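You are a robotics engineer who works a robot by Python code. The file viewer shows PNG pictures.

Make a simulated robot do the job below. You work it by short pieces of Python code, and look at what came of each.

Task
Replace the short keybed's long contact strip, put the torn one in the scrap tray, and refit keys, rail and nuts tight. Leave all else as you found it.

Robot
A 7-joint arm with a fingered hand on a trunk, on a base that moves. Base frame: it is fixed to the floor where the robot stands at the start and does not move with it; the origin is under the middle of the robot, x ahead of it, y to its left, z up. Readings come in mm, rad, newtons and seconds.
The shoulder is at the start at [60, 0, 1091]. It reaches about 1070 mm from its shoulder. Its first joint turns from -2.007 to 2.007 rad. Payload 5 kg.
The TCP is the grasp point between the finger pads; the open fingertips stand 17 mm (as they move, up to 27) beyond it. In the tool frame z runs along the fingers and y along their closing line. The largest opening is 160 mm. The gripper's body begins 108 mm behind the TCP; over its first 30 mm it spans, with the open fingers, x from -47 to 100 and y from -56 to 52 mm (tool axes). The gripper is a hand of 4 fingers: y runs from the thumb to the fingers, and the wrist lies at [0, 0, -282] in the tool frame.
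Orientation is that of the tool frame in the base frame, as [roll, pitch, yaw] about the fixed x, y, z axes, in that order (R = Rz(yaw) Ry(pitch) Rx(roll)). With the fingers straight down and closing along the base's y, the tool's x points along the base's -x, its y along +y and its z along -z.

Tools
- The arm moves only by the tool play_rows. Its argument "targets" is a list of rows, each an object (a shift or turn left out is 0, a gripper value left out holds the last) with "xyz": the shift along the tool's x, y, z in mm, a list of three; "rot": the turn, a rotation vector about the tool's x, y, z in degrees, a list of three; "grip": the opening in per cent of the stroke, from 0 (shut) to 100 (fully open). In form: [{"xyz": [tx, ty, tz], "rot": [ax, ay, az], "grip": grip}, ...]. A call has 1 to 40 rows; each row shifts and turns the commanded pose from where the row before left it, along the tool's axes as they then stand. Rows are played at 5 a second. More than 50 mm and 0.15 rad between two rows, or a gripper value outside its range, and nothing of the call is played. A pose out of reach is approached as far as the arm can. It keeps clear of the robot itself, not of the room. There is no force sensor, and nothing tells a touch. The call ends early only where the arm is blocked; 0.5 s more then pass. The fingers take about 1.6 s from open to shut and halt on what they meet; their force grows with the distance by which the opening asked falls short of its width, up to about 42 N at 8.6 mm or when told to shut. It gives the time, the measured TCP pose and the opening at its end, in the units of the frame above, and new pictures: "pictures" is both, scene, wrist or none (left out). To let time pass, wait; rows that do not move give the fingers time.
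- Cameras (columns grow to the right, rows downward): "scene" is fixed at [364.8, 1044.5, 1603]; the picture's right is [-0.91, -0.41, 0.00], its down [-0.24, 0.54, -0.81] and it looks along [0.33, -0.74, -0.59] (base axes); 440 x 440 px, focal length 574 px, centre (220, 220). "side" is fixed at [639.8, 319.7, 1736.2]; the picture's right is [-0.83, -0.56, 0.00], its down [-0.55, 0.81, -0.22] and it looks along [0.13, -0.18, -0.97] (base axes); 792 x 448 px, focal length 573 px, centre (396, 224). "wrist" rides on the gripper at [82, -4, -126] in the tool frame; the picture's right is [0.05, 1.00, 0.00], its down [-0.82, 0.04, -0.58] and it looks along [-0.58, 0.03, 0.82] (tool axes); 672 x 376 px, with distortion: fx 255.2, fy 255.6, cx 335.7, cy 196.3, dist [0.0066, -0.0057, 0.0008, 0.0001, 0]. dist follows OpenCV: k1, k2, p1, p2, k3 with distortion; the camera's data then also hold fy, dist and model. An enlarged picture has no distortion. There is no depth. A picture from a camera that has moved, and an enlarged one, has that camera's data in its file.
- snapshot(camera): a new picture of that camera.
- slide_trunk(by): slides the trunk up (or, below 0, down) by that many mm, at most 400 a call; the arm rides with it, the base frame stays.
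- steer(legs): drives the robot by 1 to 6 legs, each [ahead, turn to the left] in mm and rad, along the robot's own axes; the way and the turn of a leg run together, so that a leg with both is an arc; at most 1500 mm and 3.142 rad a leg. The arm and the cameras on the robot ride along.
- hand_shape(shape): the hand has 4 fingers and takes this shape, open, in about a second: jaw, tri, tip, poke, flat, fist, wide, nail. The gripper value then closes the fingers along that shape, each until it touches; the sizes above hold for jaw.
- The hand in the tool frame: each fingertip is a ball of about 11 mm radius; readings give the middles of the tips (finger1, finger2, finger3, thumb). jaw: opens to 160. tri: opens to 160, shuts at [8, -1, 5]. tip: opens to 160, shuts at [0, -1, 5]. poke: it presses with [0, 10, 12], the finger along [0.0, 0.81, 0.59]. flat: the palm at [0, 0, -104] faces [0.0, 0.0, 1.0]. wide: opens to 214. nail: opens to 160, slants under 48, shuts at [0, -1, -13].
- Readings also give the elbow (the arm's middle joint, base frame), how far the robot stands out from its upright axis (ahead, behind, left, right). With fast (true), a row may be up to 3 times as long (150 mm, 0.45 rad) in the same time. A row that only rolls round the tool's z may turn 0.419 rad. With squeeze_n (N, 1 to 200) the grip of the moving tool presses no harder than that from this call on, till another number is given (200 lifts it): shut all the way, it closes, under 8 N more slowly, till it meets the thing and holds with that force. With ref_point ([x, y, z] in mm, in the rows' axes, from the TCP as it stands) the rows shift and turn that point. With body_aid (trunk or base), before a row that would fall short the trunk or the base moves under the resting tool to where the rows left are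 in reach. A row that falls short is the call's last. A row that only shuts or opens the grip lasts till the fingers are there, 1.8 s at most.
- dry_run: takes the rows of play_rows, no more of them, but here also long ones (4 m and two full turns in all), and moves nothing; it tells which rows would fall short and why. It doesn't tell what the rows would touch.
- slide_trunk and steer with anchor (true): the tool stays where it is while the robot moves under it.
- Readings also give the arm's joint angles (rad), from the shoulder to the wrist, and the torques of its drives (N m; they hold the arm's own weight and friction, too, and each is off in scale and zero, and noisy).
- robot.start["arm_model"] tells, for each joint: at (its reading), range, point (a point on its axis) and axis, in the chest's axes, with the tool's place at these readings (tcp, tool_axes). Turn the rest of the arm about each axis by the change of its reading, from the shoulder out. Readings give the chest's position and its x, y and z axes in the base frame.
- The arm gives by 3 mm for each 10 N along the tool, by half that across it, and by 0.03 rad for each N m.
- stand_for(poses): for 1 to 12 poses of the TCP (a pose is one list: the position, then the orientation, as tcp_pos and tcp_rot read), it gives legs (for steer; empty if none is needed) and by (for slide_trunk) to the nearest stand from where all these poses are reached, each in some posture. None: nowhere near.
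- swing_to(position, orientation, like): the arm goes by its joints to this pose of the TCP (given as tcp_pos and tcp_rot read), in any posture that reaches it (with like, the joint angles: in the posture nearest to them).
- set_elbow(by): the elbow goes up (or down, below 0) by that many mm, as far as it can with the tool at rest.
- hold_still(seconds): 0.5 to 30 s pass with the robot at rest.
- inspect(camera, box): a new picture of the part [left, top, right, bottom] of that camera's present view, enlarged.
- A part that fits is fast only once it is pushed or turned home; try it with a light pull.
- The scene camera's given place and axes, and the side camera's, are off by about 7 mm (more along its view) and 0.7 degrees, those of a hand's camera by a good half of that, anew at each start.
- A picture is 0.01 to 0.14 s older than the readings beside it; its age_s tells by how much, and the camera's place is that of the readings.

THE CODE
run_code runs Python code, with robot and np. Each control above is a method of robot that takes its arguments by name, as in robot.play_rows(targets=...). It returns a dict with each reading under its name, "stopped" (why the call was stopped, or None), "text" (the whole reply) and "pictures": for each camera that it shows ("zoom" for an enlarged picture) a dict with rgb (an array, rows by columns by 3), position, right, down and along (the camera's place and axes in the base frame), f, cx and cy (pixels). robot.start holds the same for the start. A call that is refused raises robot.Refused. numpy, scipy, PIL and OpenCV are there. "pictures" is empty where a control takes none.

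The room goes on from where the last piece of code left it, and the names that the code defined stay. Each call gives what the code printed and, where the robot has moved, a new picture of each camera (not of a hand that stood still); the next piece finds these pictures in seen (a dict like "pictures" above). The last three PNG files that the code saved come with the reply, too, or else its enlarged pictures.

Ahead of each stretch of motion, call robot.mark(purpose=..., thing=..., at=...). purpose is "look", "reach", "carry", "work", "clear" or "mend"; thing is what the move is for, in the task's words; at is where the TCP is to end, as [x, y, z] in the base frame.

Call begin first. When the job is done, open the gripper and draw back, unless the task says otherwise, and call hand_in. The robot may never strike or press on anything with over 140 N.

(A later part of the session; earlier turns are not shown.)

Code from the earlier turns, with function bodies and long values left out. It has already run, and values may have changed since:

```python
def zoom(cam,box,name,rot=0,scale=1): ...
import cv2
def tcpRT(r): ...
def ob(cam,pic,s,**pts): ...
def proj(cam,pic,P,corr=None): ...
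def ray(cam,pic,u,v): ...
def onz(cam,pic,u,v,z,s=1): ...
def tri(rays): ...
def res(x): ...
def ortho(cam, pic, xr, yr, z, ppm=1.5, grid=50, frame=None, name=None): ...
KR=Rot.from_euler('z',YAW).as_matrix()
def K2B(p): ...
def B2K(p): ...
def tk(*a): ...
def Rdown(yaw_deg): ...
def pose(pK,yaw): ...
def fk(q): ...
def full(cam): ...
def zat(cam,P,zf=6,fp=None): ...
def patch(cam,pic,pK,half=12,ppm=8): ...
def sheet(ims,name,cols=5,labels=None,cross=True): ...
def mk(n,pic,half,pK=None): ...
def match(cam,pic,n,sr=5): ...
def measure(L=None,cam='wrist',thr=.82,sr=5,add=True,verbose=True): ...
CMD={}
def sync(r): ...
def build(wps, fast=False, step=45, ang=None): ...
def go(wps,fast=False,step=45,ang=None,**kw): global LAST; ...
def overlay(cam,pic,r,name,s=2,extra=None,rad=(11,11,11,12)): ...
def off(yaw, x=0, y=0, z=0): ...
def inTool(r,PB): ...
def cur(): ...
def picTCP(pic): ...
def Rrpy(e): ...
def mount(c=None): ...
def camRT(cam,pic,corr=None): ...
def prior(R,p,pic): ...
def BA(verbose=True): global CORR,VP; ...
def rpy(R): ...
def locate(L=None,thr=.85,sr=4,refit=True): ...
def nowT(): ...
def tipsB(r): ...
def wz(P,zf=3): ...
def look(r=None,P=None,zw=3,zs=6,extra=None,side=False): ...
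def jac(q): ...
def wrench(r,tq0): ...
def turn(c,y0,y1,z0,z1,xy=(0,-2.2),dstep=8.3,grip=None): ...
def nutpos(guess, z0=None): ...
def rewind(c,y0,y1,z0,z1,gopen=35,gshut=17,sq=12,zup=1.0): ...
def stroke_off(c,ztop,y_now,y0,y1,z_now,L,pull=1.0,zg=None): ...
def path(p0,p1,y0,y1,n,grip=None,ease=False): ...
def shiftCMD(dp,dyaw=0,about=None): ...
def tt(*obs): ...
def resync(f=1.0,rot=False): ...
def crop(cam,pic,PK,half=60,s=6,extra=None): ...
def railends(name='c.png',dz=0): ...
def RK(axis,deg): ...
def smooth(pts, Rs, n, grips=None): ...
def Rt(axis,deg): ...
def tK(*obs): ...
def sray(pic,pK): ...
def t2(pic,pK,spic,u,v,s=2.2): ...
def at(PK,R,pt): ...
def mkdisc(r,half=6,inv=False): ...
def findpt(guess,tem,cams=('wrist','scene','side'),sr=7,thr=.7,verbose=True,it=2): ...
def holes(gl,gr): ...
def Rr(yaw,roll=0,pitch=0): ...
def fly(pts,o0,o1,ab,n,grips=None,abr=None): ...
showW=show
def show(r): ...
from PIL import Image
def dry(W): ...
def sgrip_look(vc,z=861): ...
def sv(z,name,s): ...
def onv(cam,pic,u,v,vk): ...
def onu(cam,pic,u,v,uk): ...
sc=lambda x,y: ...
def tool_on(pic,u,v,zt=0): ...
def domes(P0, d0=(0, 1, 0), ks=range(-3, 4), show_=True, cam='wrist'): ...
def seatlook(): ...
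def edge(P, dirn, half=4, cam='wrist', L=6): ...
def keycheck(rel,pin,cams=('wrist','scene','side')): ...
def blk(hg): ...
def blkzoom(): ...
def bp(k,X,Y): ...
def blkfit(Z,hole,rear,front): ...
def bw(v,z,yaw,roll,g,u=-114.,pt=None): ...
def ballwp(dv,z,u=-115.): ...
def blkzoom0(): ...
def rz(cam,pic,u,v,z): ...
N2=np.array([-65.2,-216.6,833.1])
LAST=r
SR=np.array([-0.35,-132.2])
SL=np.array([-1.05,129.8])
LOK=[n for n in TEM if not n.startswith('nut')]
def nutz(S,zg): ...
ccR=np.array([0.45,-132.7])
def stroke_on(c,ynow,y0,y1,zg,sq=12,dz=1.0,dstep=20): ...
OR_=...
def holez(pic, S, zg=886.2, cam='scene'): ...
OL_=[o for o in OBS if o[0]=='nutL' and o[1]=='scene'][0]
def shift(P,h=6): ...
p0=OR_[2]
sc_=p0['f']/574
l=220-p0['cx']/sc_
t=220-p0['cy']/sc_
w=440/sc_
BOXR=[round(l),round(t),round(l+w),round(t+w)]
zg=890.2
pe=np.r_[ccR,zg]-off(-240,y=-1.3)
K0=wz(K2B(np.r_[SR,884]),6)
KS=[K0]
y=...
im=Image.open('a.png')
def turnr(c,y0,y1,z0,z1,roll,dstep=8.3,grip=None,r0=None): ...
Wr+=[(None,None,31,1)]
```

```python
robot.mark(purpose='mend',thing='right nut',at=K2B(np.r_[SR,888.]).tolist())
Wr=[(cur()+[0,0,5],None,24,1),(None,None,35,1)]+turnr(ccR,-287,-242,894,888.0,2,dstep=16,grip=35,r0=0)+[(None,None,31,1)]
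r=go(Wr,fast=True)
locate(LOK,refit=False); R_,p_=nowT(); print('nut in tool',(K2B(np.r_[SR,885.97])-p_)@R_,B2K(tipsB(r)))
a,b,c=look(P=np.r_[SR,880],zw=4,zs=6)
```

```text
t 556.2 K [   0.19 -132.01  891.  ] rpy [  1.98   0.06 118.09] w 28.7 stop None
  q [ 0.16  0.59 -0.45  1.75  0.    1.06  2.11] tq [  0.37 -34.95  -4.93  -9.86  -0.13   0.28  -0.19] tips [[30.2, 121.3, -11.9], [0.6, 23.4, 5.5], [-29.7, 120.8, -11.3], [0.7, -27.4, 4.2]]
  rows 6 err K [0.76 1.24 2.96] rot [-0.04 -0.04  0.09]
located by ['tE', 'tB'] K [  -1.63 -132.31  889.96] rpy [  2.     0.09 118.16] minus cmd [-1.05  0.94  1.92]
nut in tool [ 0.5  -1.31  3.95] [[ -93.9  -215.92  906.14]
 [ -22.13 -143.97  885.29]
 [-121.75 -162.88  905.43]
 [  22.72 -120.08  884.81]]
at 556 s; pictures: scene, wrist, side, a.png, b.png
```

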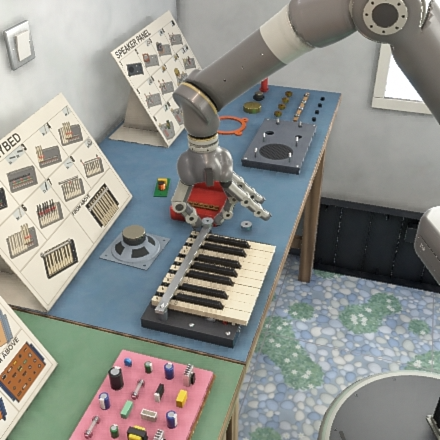

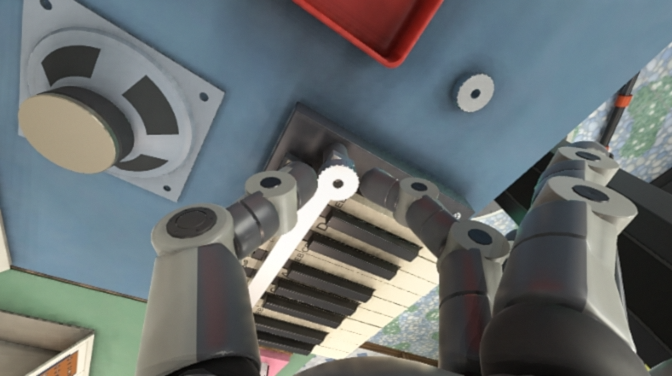

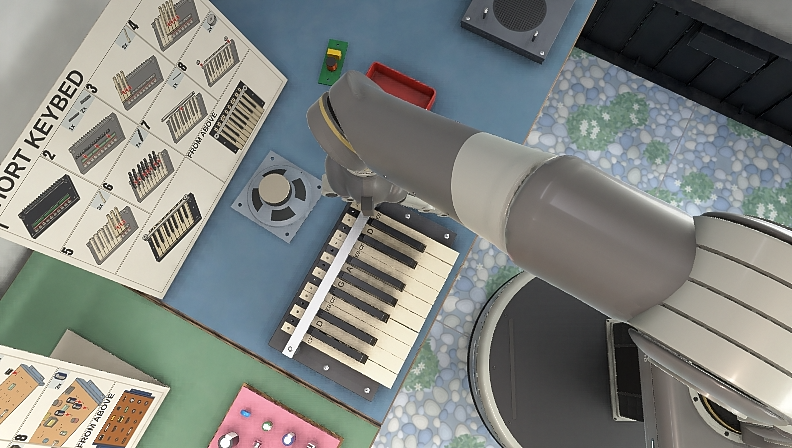

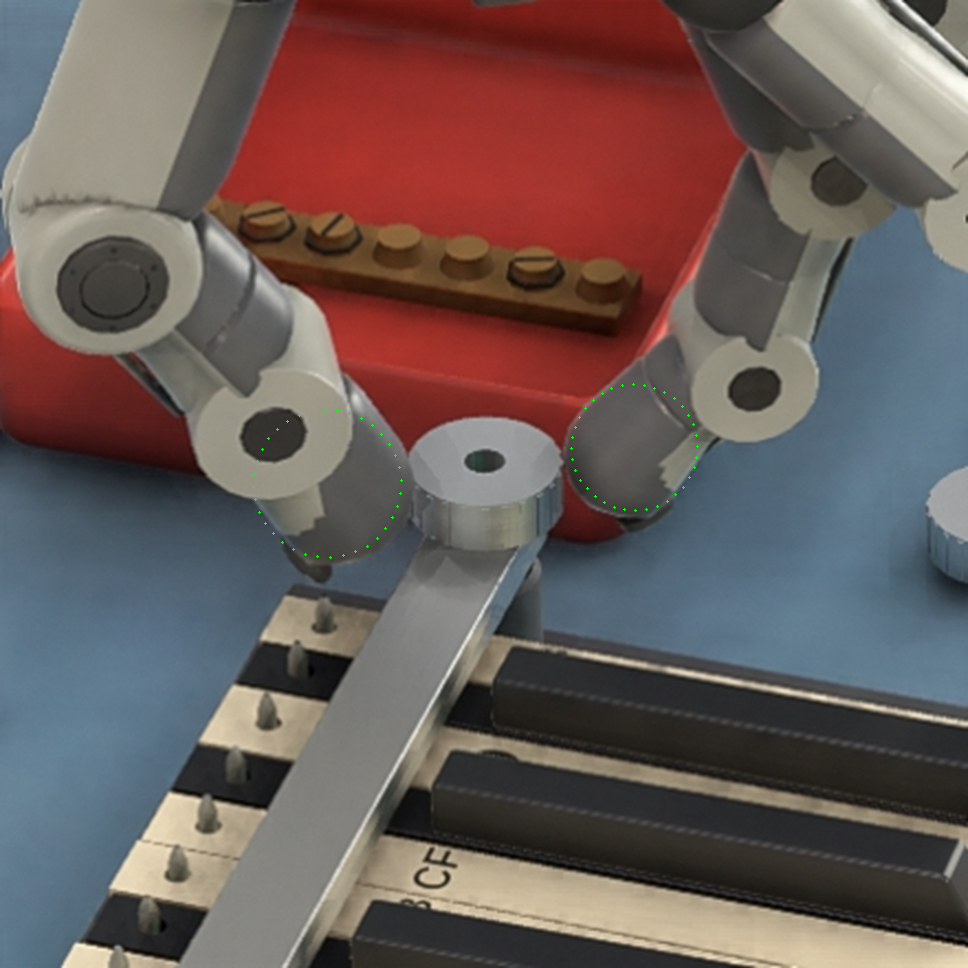

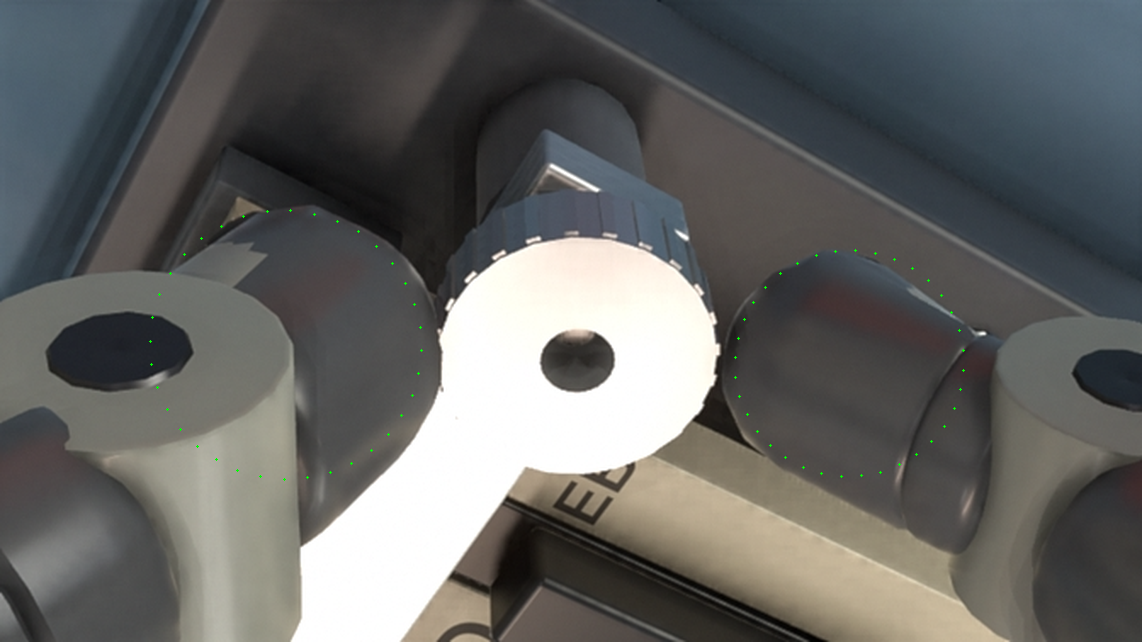

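```python
def knurl(S,ztop):
    # knurl phase of the nut in the keybed frame (degrees, modulo 15) from the wrist camera
    R_,p_=nowT(); pic=wz(K2B(np.r_[S,ztop-2]),6); c,_=holez(pic,S,ztop,'wrist')
    o=ortho('wrist',pic,(S[0]-6,S[0]+6),(S[1]-6,S[1]+6),ztop,20,0,K2B); g=np.asarray(o.convert('L')).astype(float)
    m=g<(g.max()+g.min())/2; yy,xx=np.nonzero(m&(np.hypot(*(np.mgrid[:240,:240]-119.5))<100)); cen=np.array([S[0]-(yy.mean()-119.5)/20,S[1]-(xx.mean()-119.5)/20])
    xa=KR.T@R_[:,0]; a0=np.degrees(np.arctan2(xa[1],xa[0])); A_=a0+np.arange(-37.5,37.5,.25)
    G=cv2.cvtColor(np.asarray(pic['rgb']).astype(np.uint8),cv2.COLOR_RGB2GRAY).astype(np.float32); best=None
    for rad in np.arange(12.4,13.8,.1):
        Q=np.stack([cen[0]+rad*np.cos(np.radians(A_)),cen[1]+rad*np.sin(np.radians(A_)),np.full_like(A_,ztop)],1)
        uv=proj('wrist',pic,K2B(Q)).astype(np.float32)-.5; v=cv2.remap(G,uv[None,:,0],uv[None,:,1],cv2.INTER_LINEAR)[0]; v=v-v.mean()
        f=(v*np.exp(1j*np.radians(A_)*24)).mean()
        if best is None or abs(f)>abs(best): best=f
    return round(float(np.degrees(np.angle(best))/24%15),1),round(float(abs(best)),1),pic
k0=knurl(SR,885.97); print('open',k0[:2])
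c0=cur()+[0.4,-0.3,-2.6]
r=go([(c0,None,32,1),(None,None,32,1),(None,None,15,1)],squeeze_n=22)
locate(LOK,refit=False); R_,p_=nowT(); print('nut in tool',(K2B(np.r_[SR,885.97])-p_)@R_)
k1=knurl(SR,885.97); print('shut',k1[:2]); sv(k1[2],'a.png',1.5)
```

```text
open (4.0, 29.0)
t 558.0 K [  -1.76 -131.48  887.1 ] rpy [  1.98   0.06 118.09] w 21.2 stop None
  q [ 0.16  0.59 -0.45  1.75  0.01  1.05  2.11] tq [  1.45 -35.11  -5.33  -9.66  -0.34   0.52  -0.17] tips [[29.8, 108.0, -2.0], [0.1, 18.9, 5.1], [-30.8, 111.4, -4.3], [-0.1, -22.4, 3.4]]
  rows 3 err K [-1.59  2.06  1.66] rot [-0.04 -0.04  0.09]
located by ['tE', 'tB'] K [  -1.47 -131.72  887.12] rpy [  2.01   0.06 118.1 ] minus cmd [-1.3   1.83  1.68]
nut in tool [ 0.95 -0.8   1.12]
shut (3.7, 25.4)
at 558 s; pictures: scene, wrist, side, a.png
```

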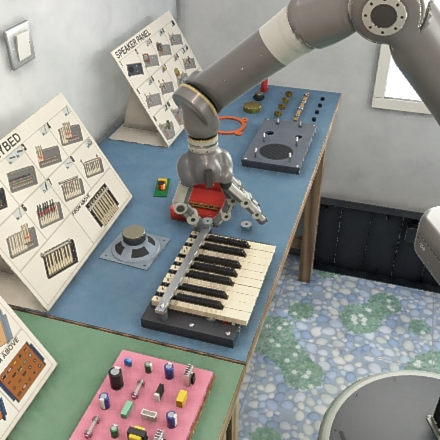

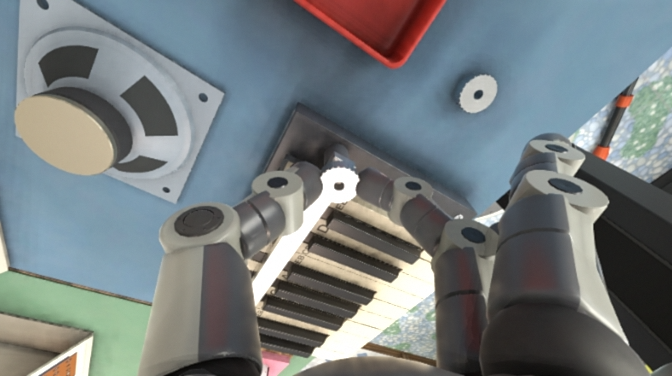

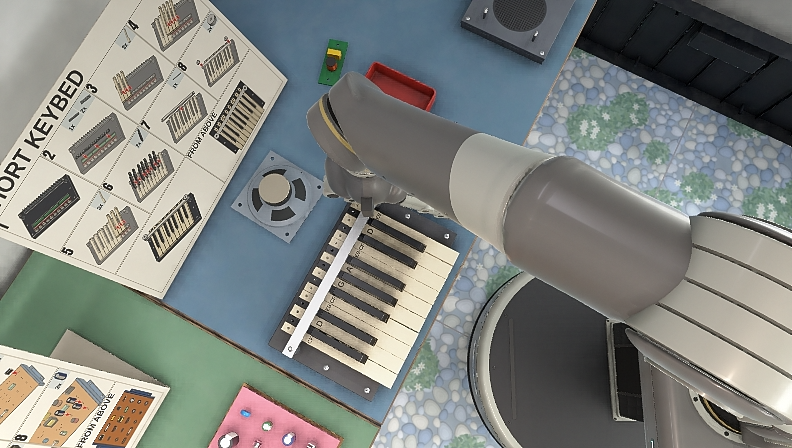

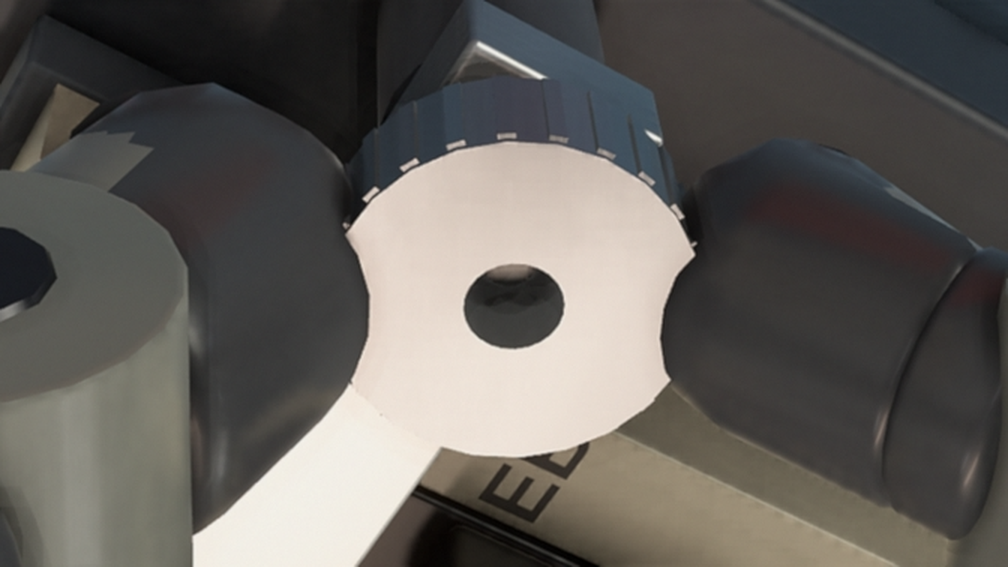

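```python
robot.mark(purpose='work',thing='right nut',at=K2B(np.r_[SR,887.]).tolist())
cc=(cur()+off(CMD['R'],0,-1.3,4)); zc=cc[2]+4+0.6; cc=cc[:2]*0.5+ccR*0.5
y=-242; KS=[]
for d in (10,12,12):
    r=go(turnr(cc,y,y-d,zc,zc,2,dstep=6)); y-=d
    k=knurl(SR,885.97); KS.append(k[2]); print('yaw',y,'knurl',k[:2],'j7',r['joint torques'][6],holez(robot.inspect(camera='scene',box=BOXR)['pictures']['zoom'],SR))
sheet([np.asarray(k['rgb']).astype(np.uint8)[20:330,150:520] for k in KS],'a.png',3,cross=False)
```

```text
t 558.8 K [  -1.49 -130.    886.3 ] rpy [  2.04  -0.23 108.35] w 21.1 stop None
  q [ 0.13  0.6  -0.49  1.75  0.04  1.06  2.25] tq [  2.5  -34.73  -7.42  -8.94  -0.71   0.05  -0.12] tips [[30.4, 102.3, 1.7], [0.1, 18.9, 5.1], [-30.1, 94.1, 4.1], [0.1, -23.2, 4.1]]
  rows 2 err K [-1.04  3.21  0.26] rot [0.21 0.11 0.35]
yaw -252 knurl (3.2, 33.7) j7 -0.12 (array([  -0.28, -132.17,  885.91]), np.float64(6.55))
t 559.5 K [  -0.75 -127.87  887.4 ] rpy [ 1.92 -0.17 96.09] w 20.2 stop None
  q [ 0.1   0.61 -0.55  1.75  0.09  1.08  2.42] tq [  4.53 -35.23  -9.71  -8.5   -1.4   -0.47  -0.13] tips [[30.4, 102.3, 1.7], [-0.1, 17.6, 5.0], [-30.1, 94.1, 4.1], [-0.2, -21.7, 3.7]]
  rows 2 err K [-0.24  5.1   1.36] rot [ 0.18 -0.06  0.09]
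yaw -264 knurl (3.6, 34.4) j7 -0.13 (array([  -0.28, -132.18,  885.91]), np.float64(6.54))
t 560.3 K [  -2.   -131.76  885.9 ] rpy [ 1.75 -0.11 83.95] w 20.1 stop None
  q [ 0.06  0.63 -0.6   1.75  0.13  1.09  2.59] tq [  1.92 -33.49  -6.73  -8.69  -0.5    0.27  -0.12] tips [[30.4, 102.3, 1.7], [-0.1, 17.6, 5.0], [-30.1, 94.1, 4.1], [-0.2, -21.7, 3.7]]
  rows 2 err K [-1.49  0.97 -0.14] rot [ 0.09 -0.26 -0.05]
yaw -276 knurl (3.5, 30.1) j7 -0.12 (array([  -0.28, -132.18,  885.91]), np.float64(6.54))
at 560 s; pictures: scene, wrist, side, a.png
```

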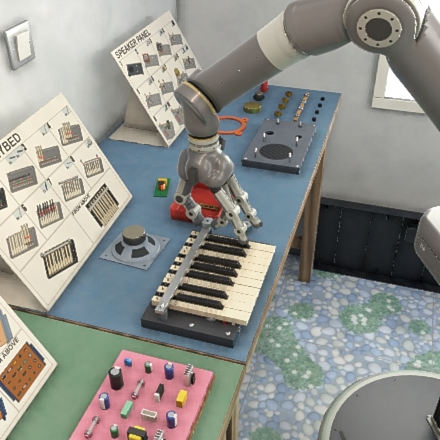

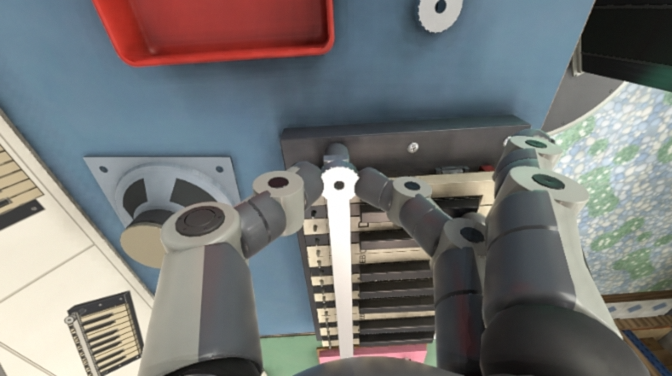

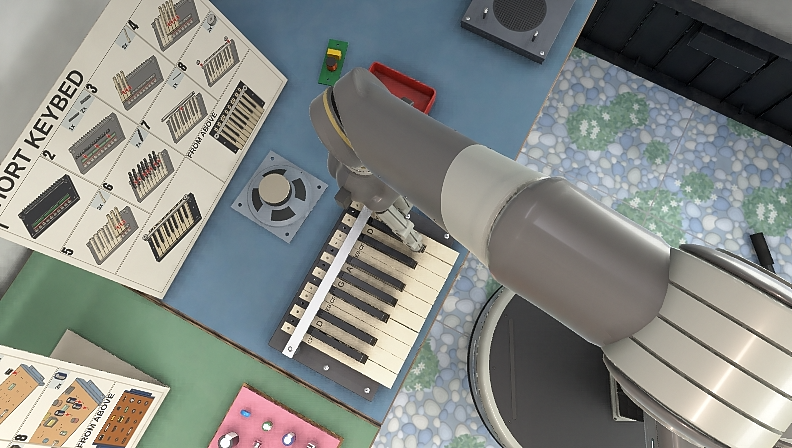

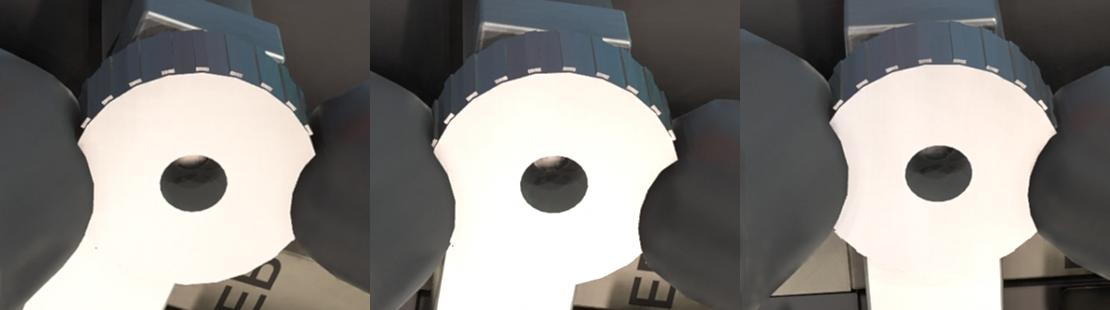

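```python
c0=cur()
robot.mark(purpose='clear',thing='right nut',at=K2B(c0+[0,-3,22]).tolist())
r=go([(None,None,34,1),(c0+[0,0,6],None,36,1),(c0+[-1,-2,16],Rr(-275,1.3),36,1)])
print(knurl(SR,885.95)[:2],holez(robot.inspect(camera='scene',box=BOXR)['pictures']['zoom'],SR))
c0=cur(); tgt=N2-off(-270,y=-1.3)+[0.2,-0.6,9.0]
W=fly([c0+[-3,-5,8],np.array([-35,-175,908]),tgt+[0,3,42],tgt+[0,0,12],tgt],(-275,1.3,0),(-270,0,0),(0.0,0.6),11,grips=([0,1],[36,36]))
showW(W)
robot.mark(purpose='reach',thing='left nut',at=K2B(N2+[0,0,5]).tolist())
r=go(W)
locate(LOK,refit=False); R_,p_=nowT()
P=nutpos(N2); print('nut in tool',(K2B(P)-p_)@R_)
a,b,c=look(P=N2,zw=3,zs=6)
```

```text
t 562.2 K [  -3.26 -134.03  903.2 ] rpy [ 1.18 -0.11 84.8 ] w 35.3 stop None
  q [ 0.05  0.59 -0.61  1.76  0.11  1.1   2.57] tq [  1.06 -33.34  -5.5   -9.89  -0.17   0.39  -0.23] tips [[30.1, 122.3, -11.8], [0.0, 28.2, 6.2], [-30.3, 123.9, -14.9], [-0.1, -31.1, 4.1]]
  rows 3 err K [-1.76  0.7   1.16] rot [ 0.1  -0.13 -0.2 ]
(3.8, 35.5) (array([  -0.28, -132.18,  886.1 ]), np.float64(6.55))
[  -8.3 -144.1  909.8] 13.9 0.6 36.0
[ -15.  -151.8  909.3] 10.2 0.8 36.0
[ -23.8 -162.1  908.6] 13.6 0.9 36.0
[ -34.  -174.   906.6] 15.8 0.9 36.0
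[ -44.3 -186.6  900.8] 17.2 0.9 36.0
[ -54.4 -199.3  893.1] 17.9 0.7 36.0
[ -62.7 -210.   884. ] 16.3 0.3 36.0
[ -65.9 -215.   871.2] 14.1 0.0 36.0
[ -66.3 -216.5  858.1] 13.3 0.0 36.0
[ -66.3 -217.   847.9] 10.2 0.0 36.0
[ -66.3 -217.2  842.1] 5.8 0.0 36.0
t 564.8 K [ -68.44 -216.68  844.4 ] rpy [ 0.03 -0.23 89.62] w 35.3 stop None
  q [ 0.23  0.56 -0.56  1.99  0.24  0.83  2.34] tq [  0.19 -31.31  -5.16  -8.15  -0.1    0.12  -0.27] tips [[30.4, 122.1, -13.7], [0.0, 28.2, 6.2], [-30.3, 123.9, -14.9], [-0.1, -31.1, 4.1]]
  rows 11 err K [-2.14  0.52  2.3 ] rot [ 0.23  0.03 -0.38]
located by ['tE2', 'g9'] K [ -68.34 -216.27  843.8 ] rpy [ 0.05 -0.26 89.66] minus cmd [-2.04  0.93  1.7 ]
wrist 0.9969928 [-0.22 -0.46  0.  ] | scene 0.98322934 [0.05 0.05 0.  ] | nut [ -65.25 -216.88  832.87]
nut in tool [ 0.64 -3.1  10.93]
at 565 s; pictures: scene, wrist, side, a.png, b.png
```

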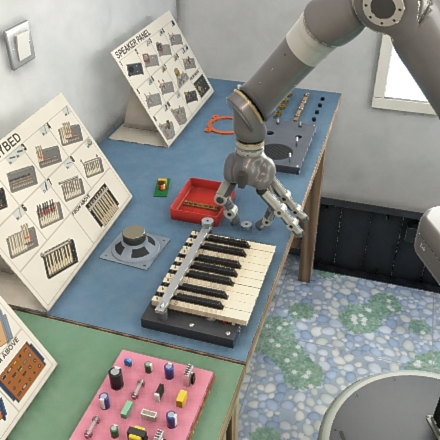

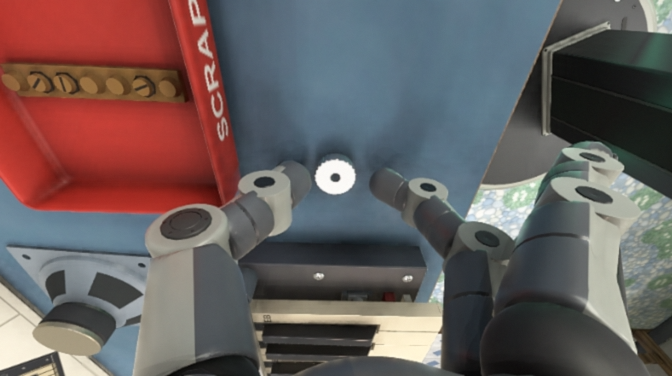

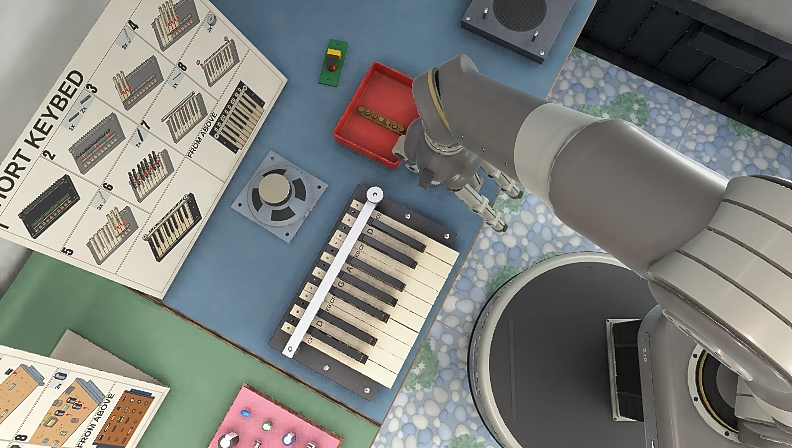

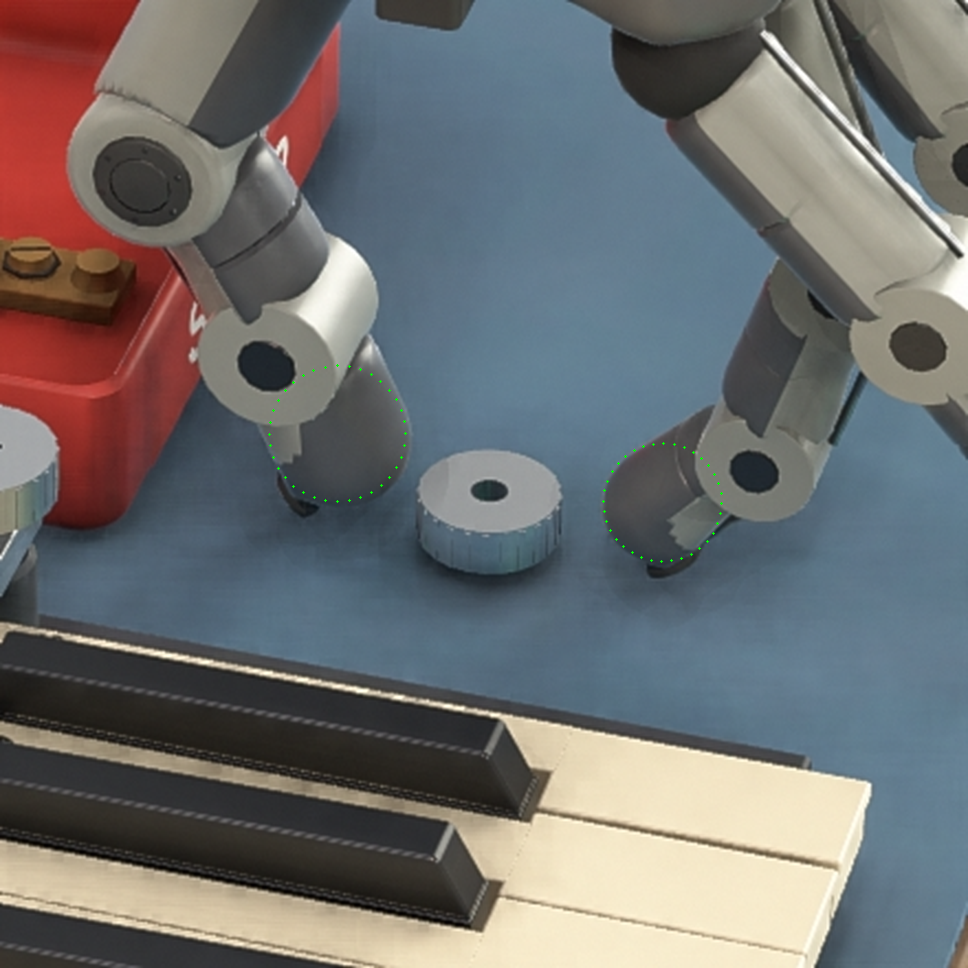

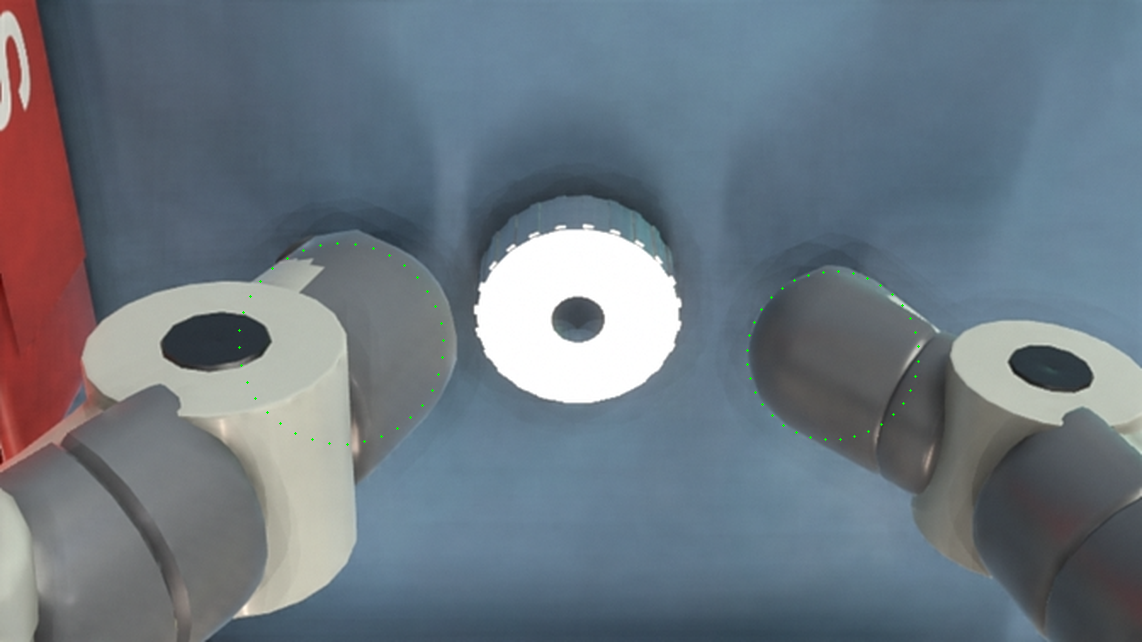

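```python
c0=cur()+[1.7,-0.6,-5.8]
r=go([(c0+[0,0,2],None,35,1),(c0,None,33,1),(c0,None,33,1),(c0,None,17,1),(c0+[0,0,3],None,None,1),(c0+[0,0,8],None,None,1),(c0+[0,0,15],None,None,1)],squeeze_n=12)
locate(LOK,refit=False); pk=B2K(nowT()[1]); R_,p_=nowT()
P=nutpos(pk+off(-270,0,-1.3,5.5)); NTL=(K2B(P)-p_)@R_; print('nut in tool',NTL)
a,b,c=look(P=P,zw=4,zs=6)
```

```text
t 567.3 K [ -65.89 -217.27  851.3 ] rpy [ 0.03 -0.23 89.73] w 21.2 stop None
  q [ 0.22  0.56 -0.57  1.98  0.22  0.86  2.34] tq [  0.71 -30.69  -5.36  -8.74  -0.07   0.28  -0.27] tips [[30.9, 100.2, 1.6], [-0.6, 18.3, 4.7], [-30.0, 105.9, -0.1], [0.1, -22.5, 3.9]]
  rows 7 err K [-1.29  0.53 -0.  ] rot [ 0.23  0.03 -0.27]
located by ['tE2'] K [ -65.93 -216.7   851.98] rpy [ 0.01 -0.3  89.76] minus cmd [-1.33  1.1   0.68]
wrist 0.9960658 [ 0.13 -0.14  0.  ] | scene 0.9649819 [ 0.27 -0.17  0.  ] | nut [ -64.44 -216.84  846.51]
nut in tool [ 0.16 -1.49  5.47]
at 567 s; pictures: scene, wrist, side, a.png, b.png
```

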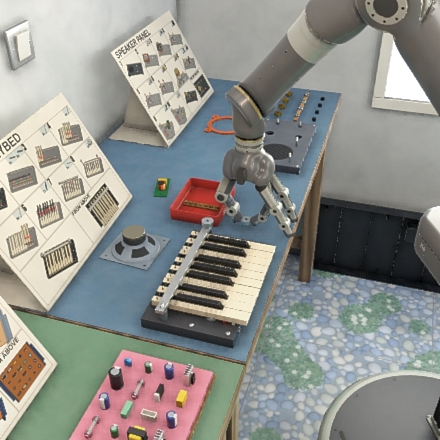

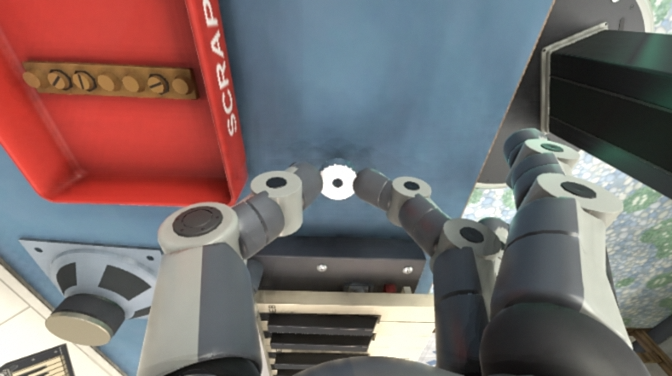

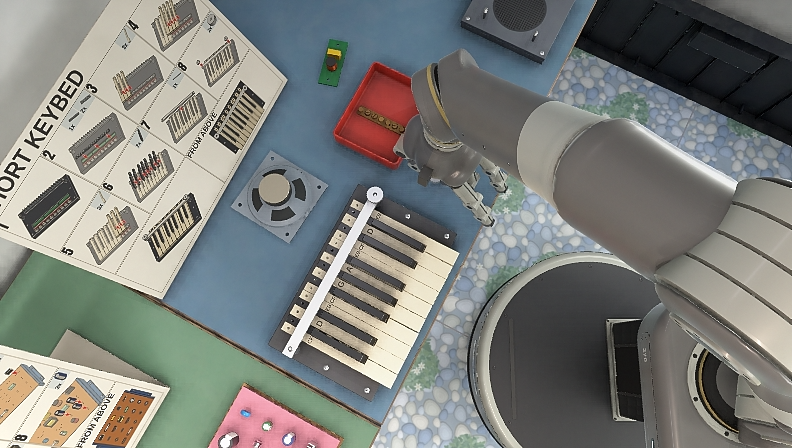

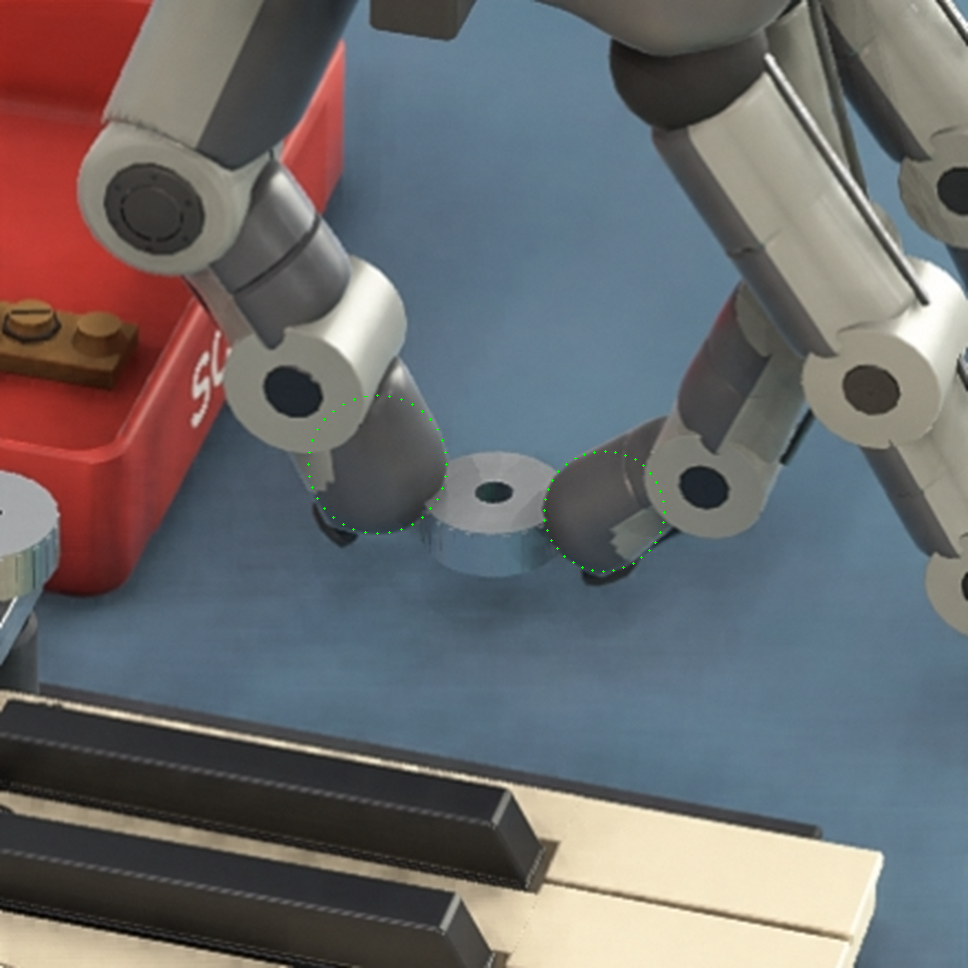

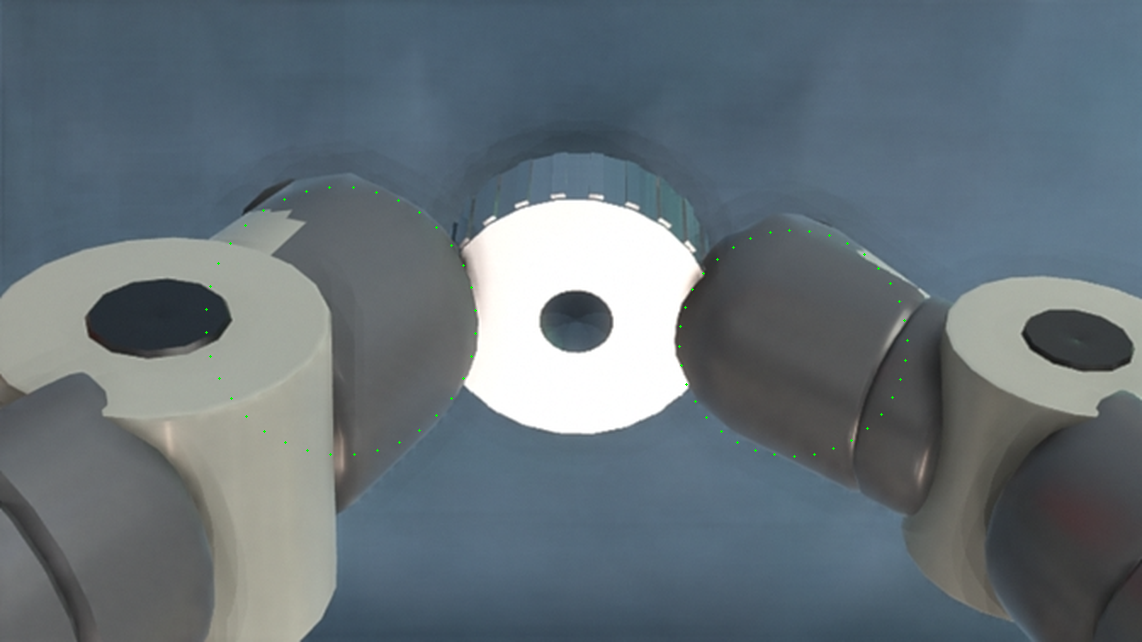

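```python
NT=np.array([0.0,-1.5]); c0=cur(); Y0=95; tgt=np.r_[SL,901.3]-off(Y0,*NT)+[0.8,-0.6,0]
W=fly([c0+[0,0,22],c0+[2,10,58],np.array([-52,-120,915]),np.array([-10,80,915]),tgt+[0,-4,11],tgt],(-270,0,0),(Y0,0,0),(0.06,0.95),22)
W=[(c0+[0,0,8],None,None,1),(c0+[0,0.3,19],None,None,1)]+W
showW(W)
d=robot.dry_run(targets=build(W,fast=True,ang=25)[0]); print(d['text'][:200])
```

```text
[ -64.6 -217.8  859.3] 8.0 0.0 None
[ -64.6 -217.5  870.3] 11.0 0.0 None
[ -64.3 -216.1  879.2] 9.0 0.0 None
[ -63.8 -213.5  888.2] 9.3 8.7 None
[ -63.  -209.2  898.9] 11.6 14.3 None
[ -61.8 -200.4  907.4] 12.3 16.0 None
[ -59.9 -185.   910.7] 15.9 17.4 None
[ -57.6 -166.   912. ] 19.2 18.7 None
[ -55.  -145.3  913.4] 20.9 19.7 None
[ -52.1 -123.3  914.6] 22.2 20.6 None
[ -47.9 -100.5  915. ] 23.2 21.2 None
[-43.  -77.2 915. ] 23.9 21.6 None
[-38.  -53.5 915. ] 24.2 21.9 None
[-33.1 -29.8 915. ] 24.2 21.9 None
[-28.2  -6.4 915. ] 23.9 21.7 None
[-23.4  16.3 915. ] 23.2 21.3 None
[-18.8  38.  915. ] 22.2 20.7 None
[-14.5  58.5 915. ] 20.9 19.9 None
[-10.6  77.4 914.8] 19.3 18.9 None
[ -7.4  94.3 914.1] 17.3 17.7 None
[ -4.8 108.8 912.8] 14.7 16.3 None
[ -3.  119.3 909.8] 11.1 14.7 None
[ -2.1 125.6 905.2] 7.9 11.7 None
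[ -1.7 129.1 901.3] 5.2 0.0 None
every row is in reach
fingertips at the last pose, as now bent (base frame): [[679.0, 350.0, 901.0], [754.0, 396.0, 898.0], [662.0, 408.0, 903.0], [794.0, 404.0, 899.0]]
at 567 s; pictures: scene, wrist, side
```

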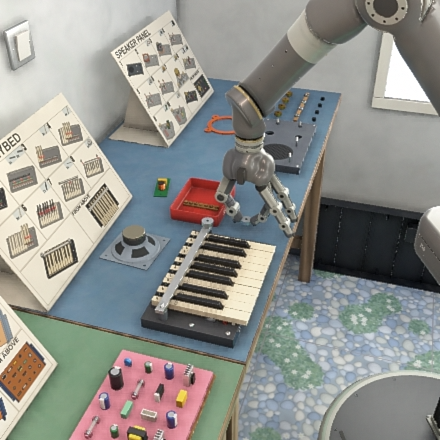

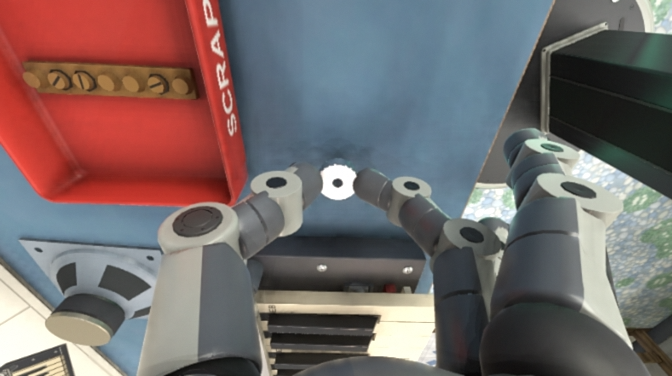

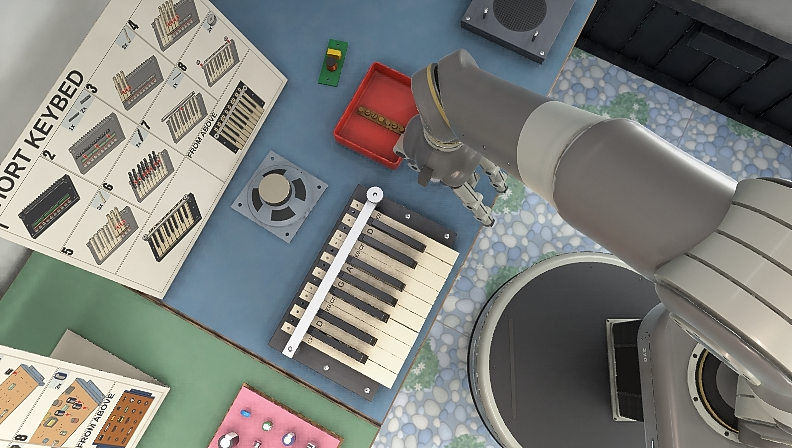

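```python
robot.mark(purpose='carry',thing='left nut',at=K2B(np.r_[SL,895.]).tolist())
r=go(W,fast=True,ang=25)
locate(LOK,refit=False); pk=B2K(nowT()[1]); R_,p_=nowT()
P=nutpos(pk+off(Y0,*NT,5.5)); print('nut in tool',(K2B(P)-p_)@R_,'nut minus stud',P[:2]-SL)
a,b,c=look(P=P-[0,0,8],zw=4,zs=6)
```

```text
t 572.8 K [ -3.26 130.07 903.8 ] rpy [-0.15 -0.17 94.77] w 21.1 stop None
  q [ 0.56  0.72  0.71  1.6  -0.86  1.2  -2.76] tq [  0.44 -36.23   2.06  -9.6   -0.06   0.29  -0.26] tips [[29.5, 95.1, 3.9], [-0.6, 18.3, 4.7], [-29.9, 99.6, 2.5], [0.1, -22.5, 3.9]]
  rows 24 err K [-1.51  1.    2.5 ] rot [ 0.18 -0.13 -0.23]
located by ['tC', 'tD', 'tE', 'g2'] K [ -2.96 130.33 903.62] rpy [-0.25 -0.19 94.83] minus cmd [-1.22  1.26  2.32]
wrist 0.9948427 [ 0.02 -0.31  0.  ] | scene 0.96364033 [-0.06  0.2   0.  ] | nut [ -1.43 130.35 897.82]
nut in tool [ 0.13 -1.5   5.81] nut minus stud [-0.38  0.55]
at 573 s; pictures: scene, wrist, side, a.png, b.png
```

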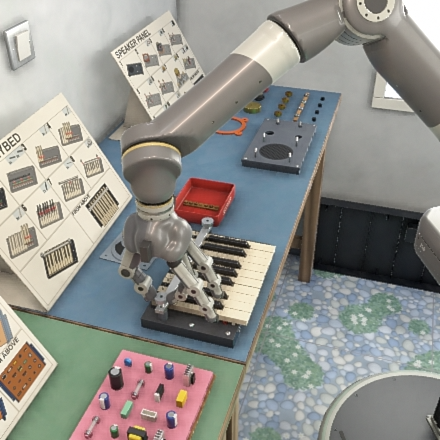

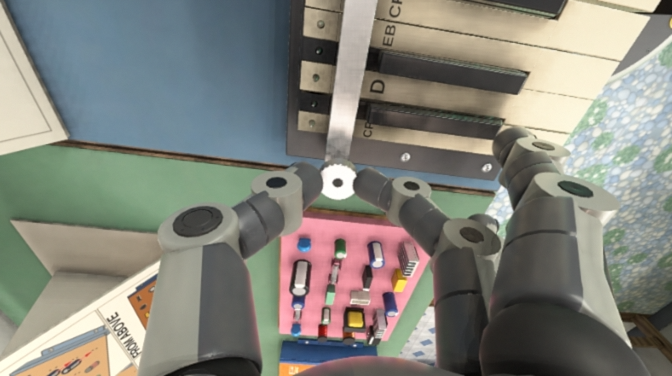

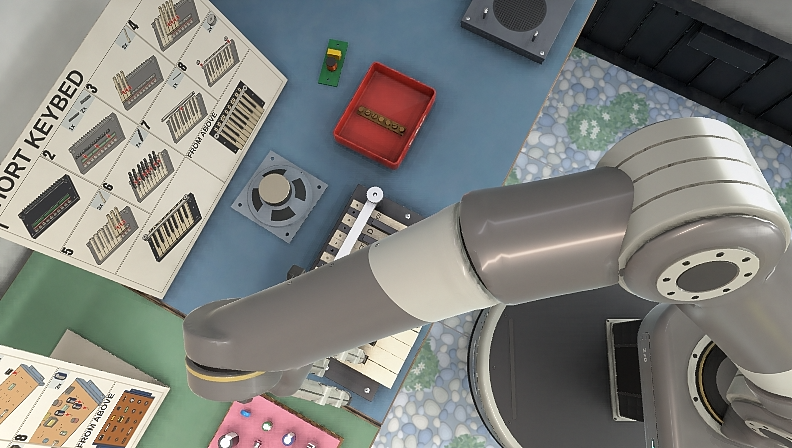

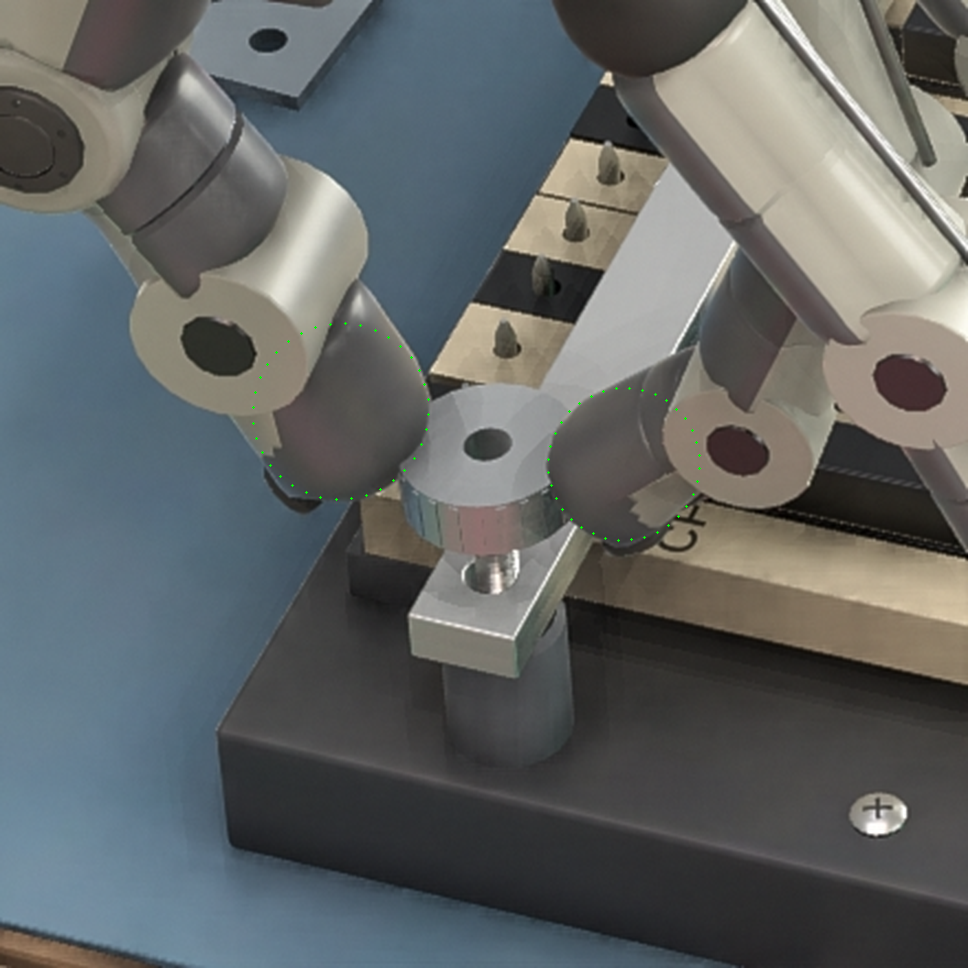

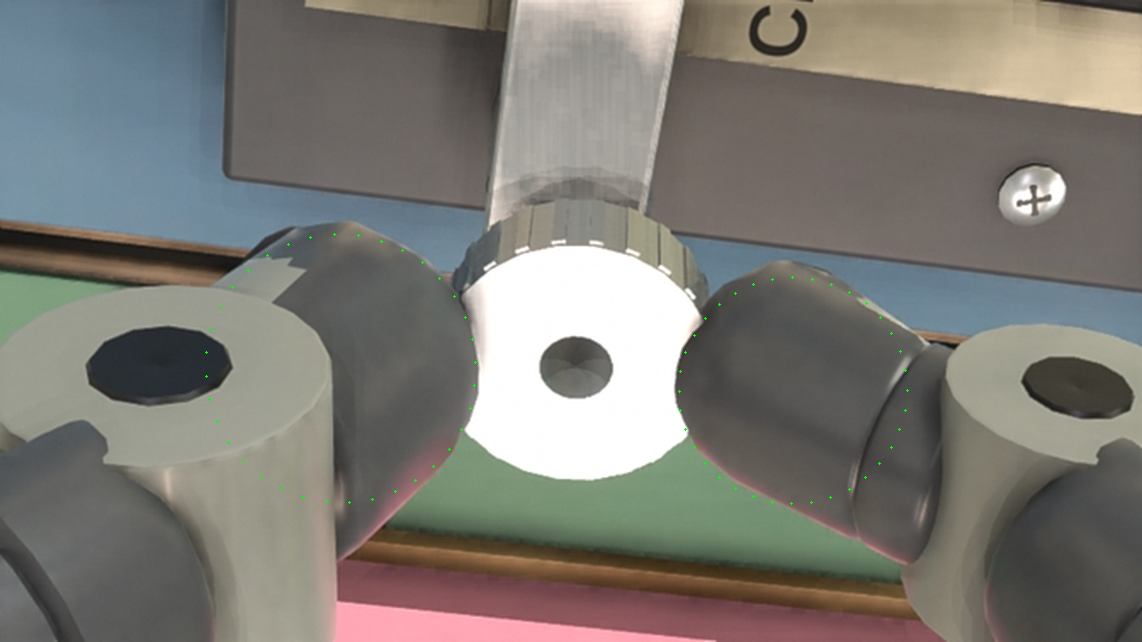

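```python
c0=cur()+[0.35,-0.5,0]
r=go([(c0+[0,0,-2.5],None,None,1),(c0+[0,0,-5.5],None,None,1),(c0+[0,0,-8],None,None,1)])
locate(LOK,refit=False); pk=B2K(nowT()[1]); R_,p_=nowT()
P=nutpos(pk+off(Y0,0,-1.5,5.6)); print('nut in tool',(K2B(P)-p_)@R_,'nut minus stud',P[:2]-SL)
p0=OL_[2]; sc_=p0['f']/574; l=220-p0['cx']/sc_; t=220-p0['cy']/sc_; w=440/sc_; BOXL=[round(l),round(t),round(l+w),round(t+w)]
def hzL(zg): return holez(robot.inspect(camera='scene',box=BOXL)['pictures']['zoom'],SL,zg)
print(BOXL,hzL(P[2]))
a,b,c=look(P=P-[0,0,8],zw=4,zs=6)
```

```text
t 573.7 K [ -2.61 129.59 896.  ] rpy [-0.26 -0.11 94.77] w 21.1 stop None
  q [ 0.56  0.74  0.7   1.6  -0.86  1.18 -2.75] tq [  0.65 -36.9    2.1   -8.79  -0.02   0.16  -0.23] tips [[29.5, 95.1, 3.9], [-0.6, 18.3, 4.7], [-29.9, 99.6, 2.5], [0.1, -22.5, 3.9]]
  rows 3 err K [-1.21  1.02  2.7 ] rot [ 0.14 -0.25 -0.23]
located by ['tC', 'tD', 'tE', 'g2'] K [ -2.26 130.02 896.03] rpy [-0.29 -0.11 94.76] minus cmd [-0.87  1.45  2.73]
wrist 0.99409026 [-0.24 -0.08  0.  ] | scene 0.97469455 [-0.33 -0.09  0.  ] | nut [ -1.05 130.06 890.42]
nut in tool [ 0.07 -1.18  5.62] nut minus stud [-0.    0.26]
[135, 280, 208, 353] (array([ -1.03, 129.81, 890.2 ]), np.float64(6.6))
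at 574 s; pictures: scene, wrist, side, a.png, b.png
```

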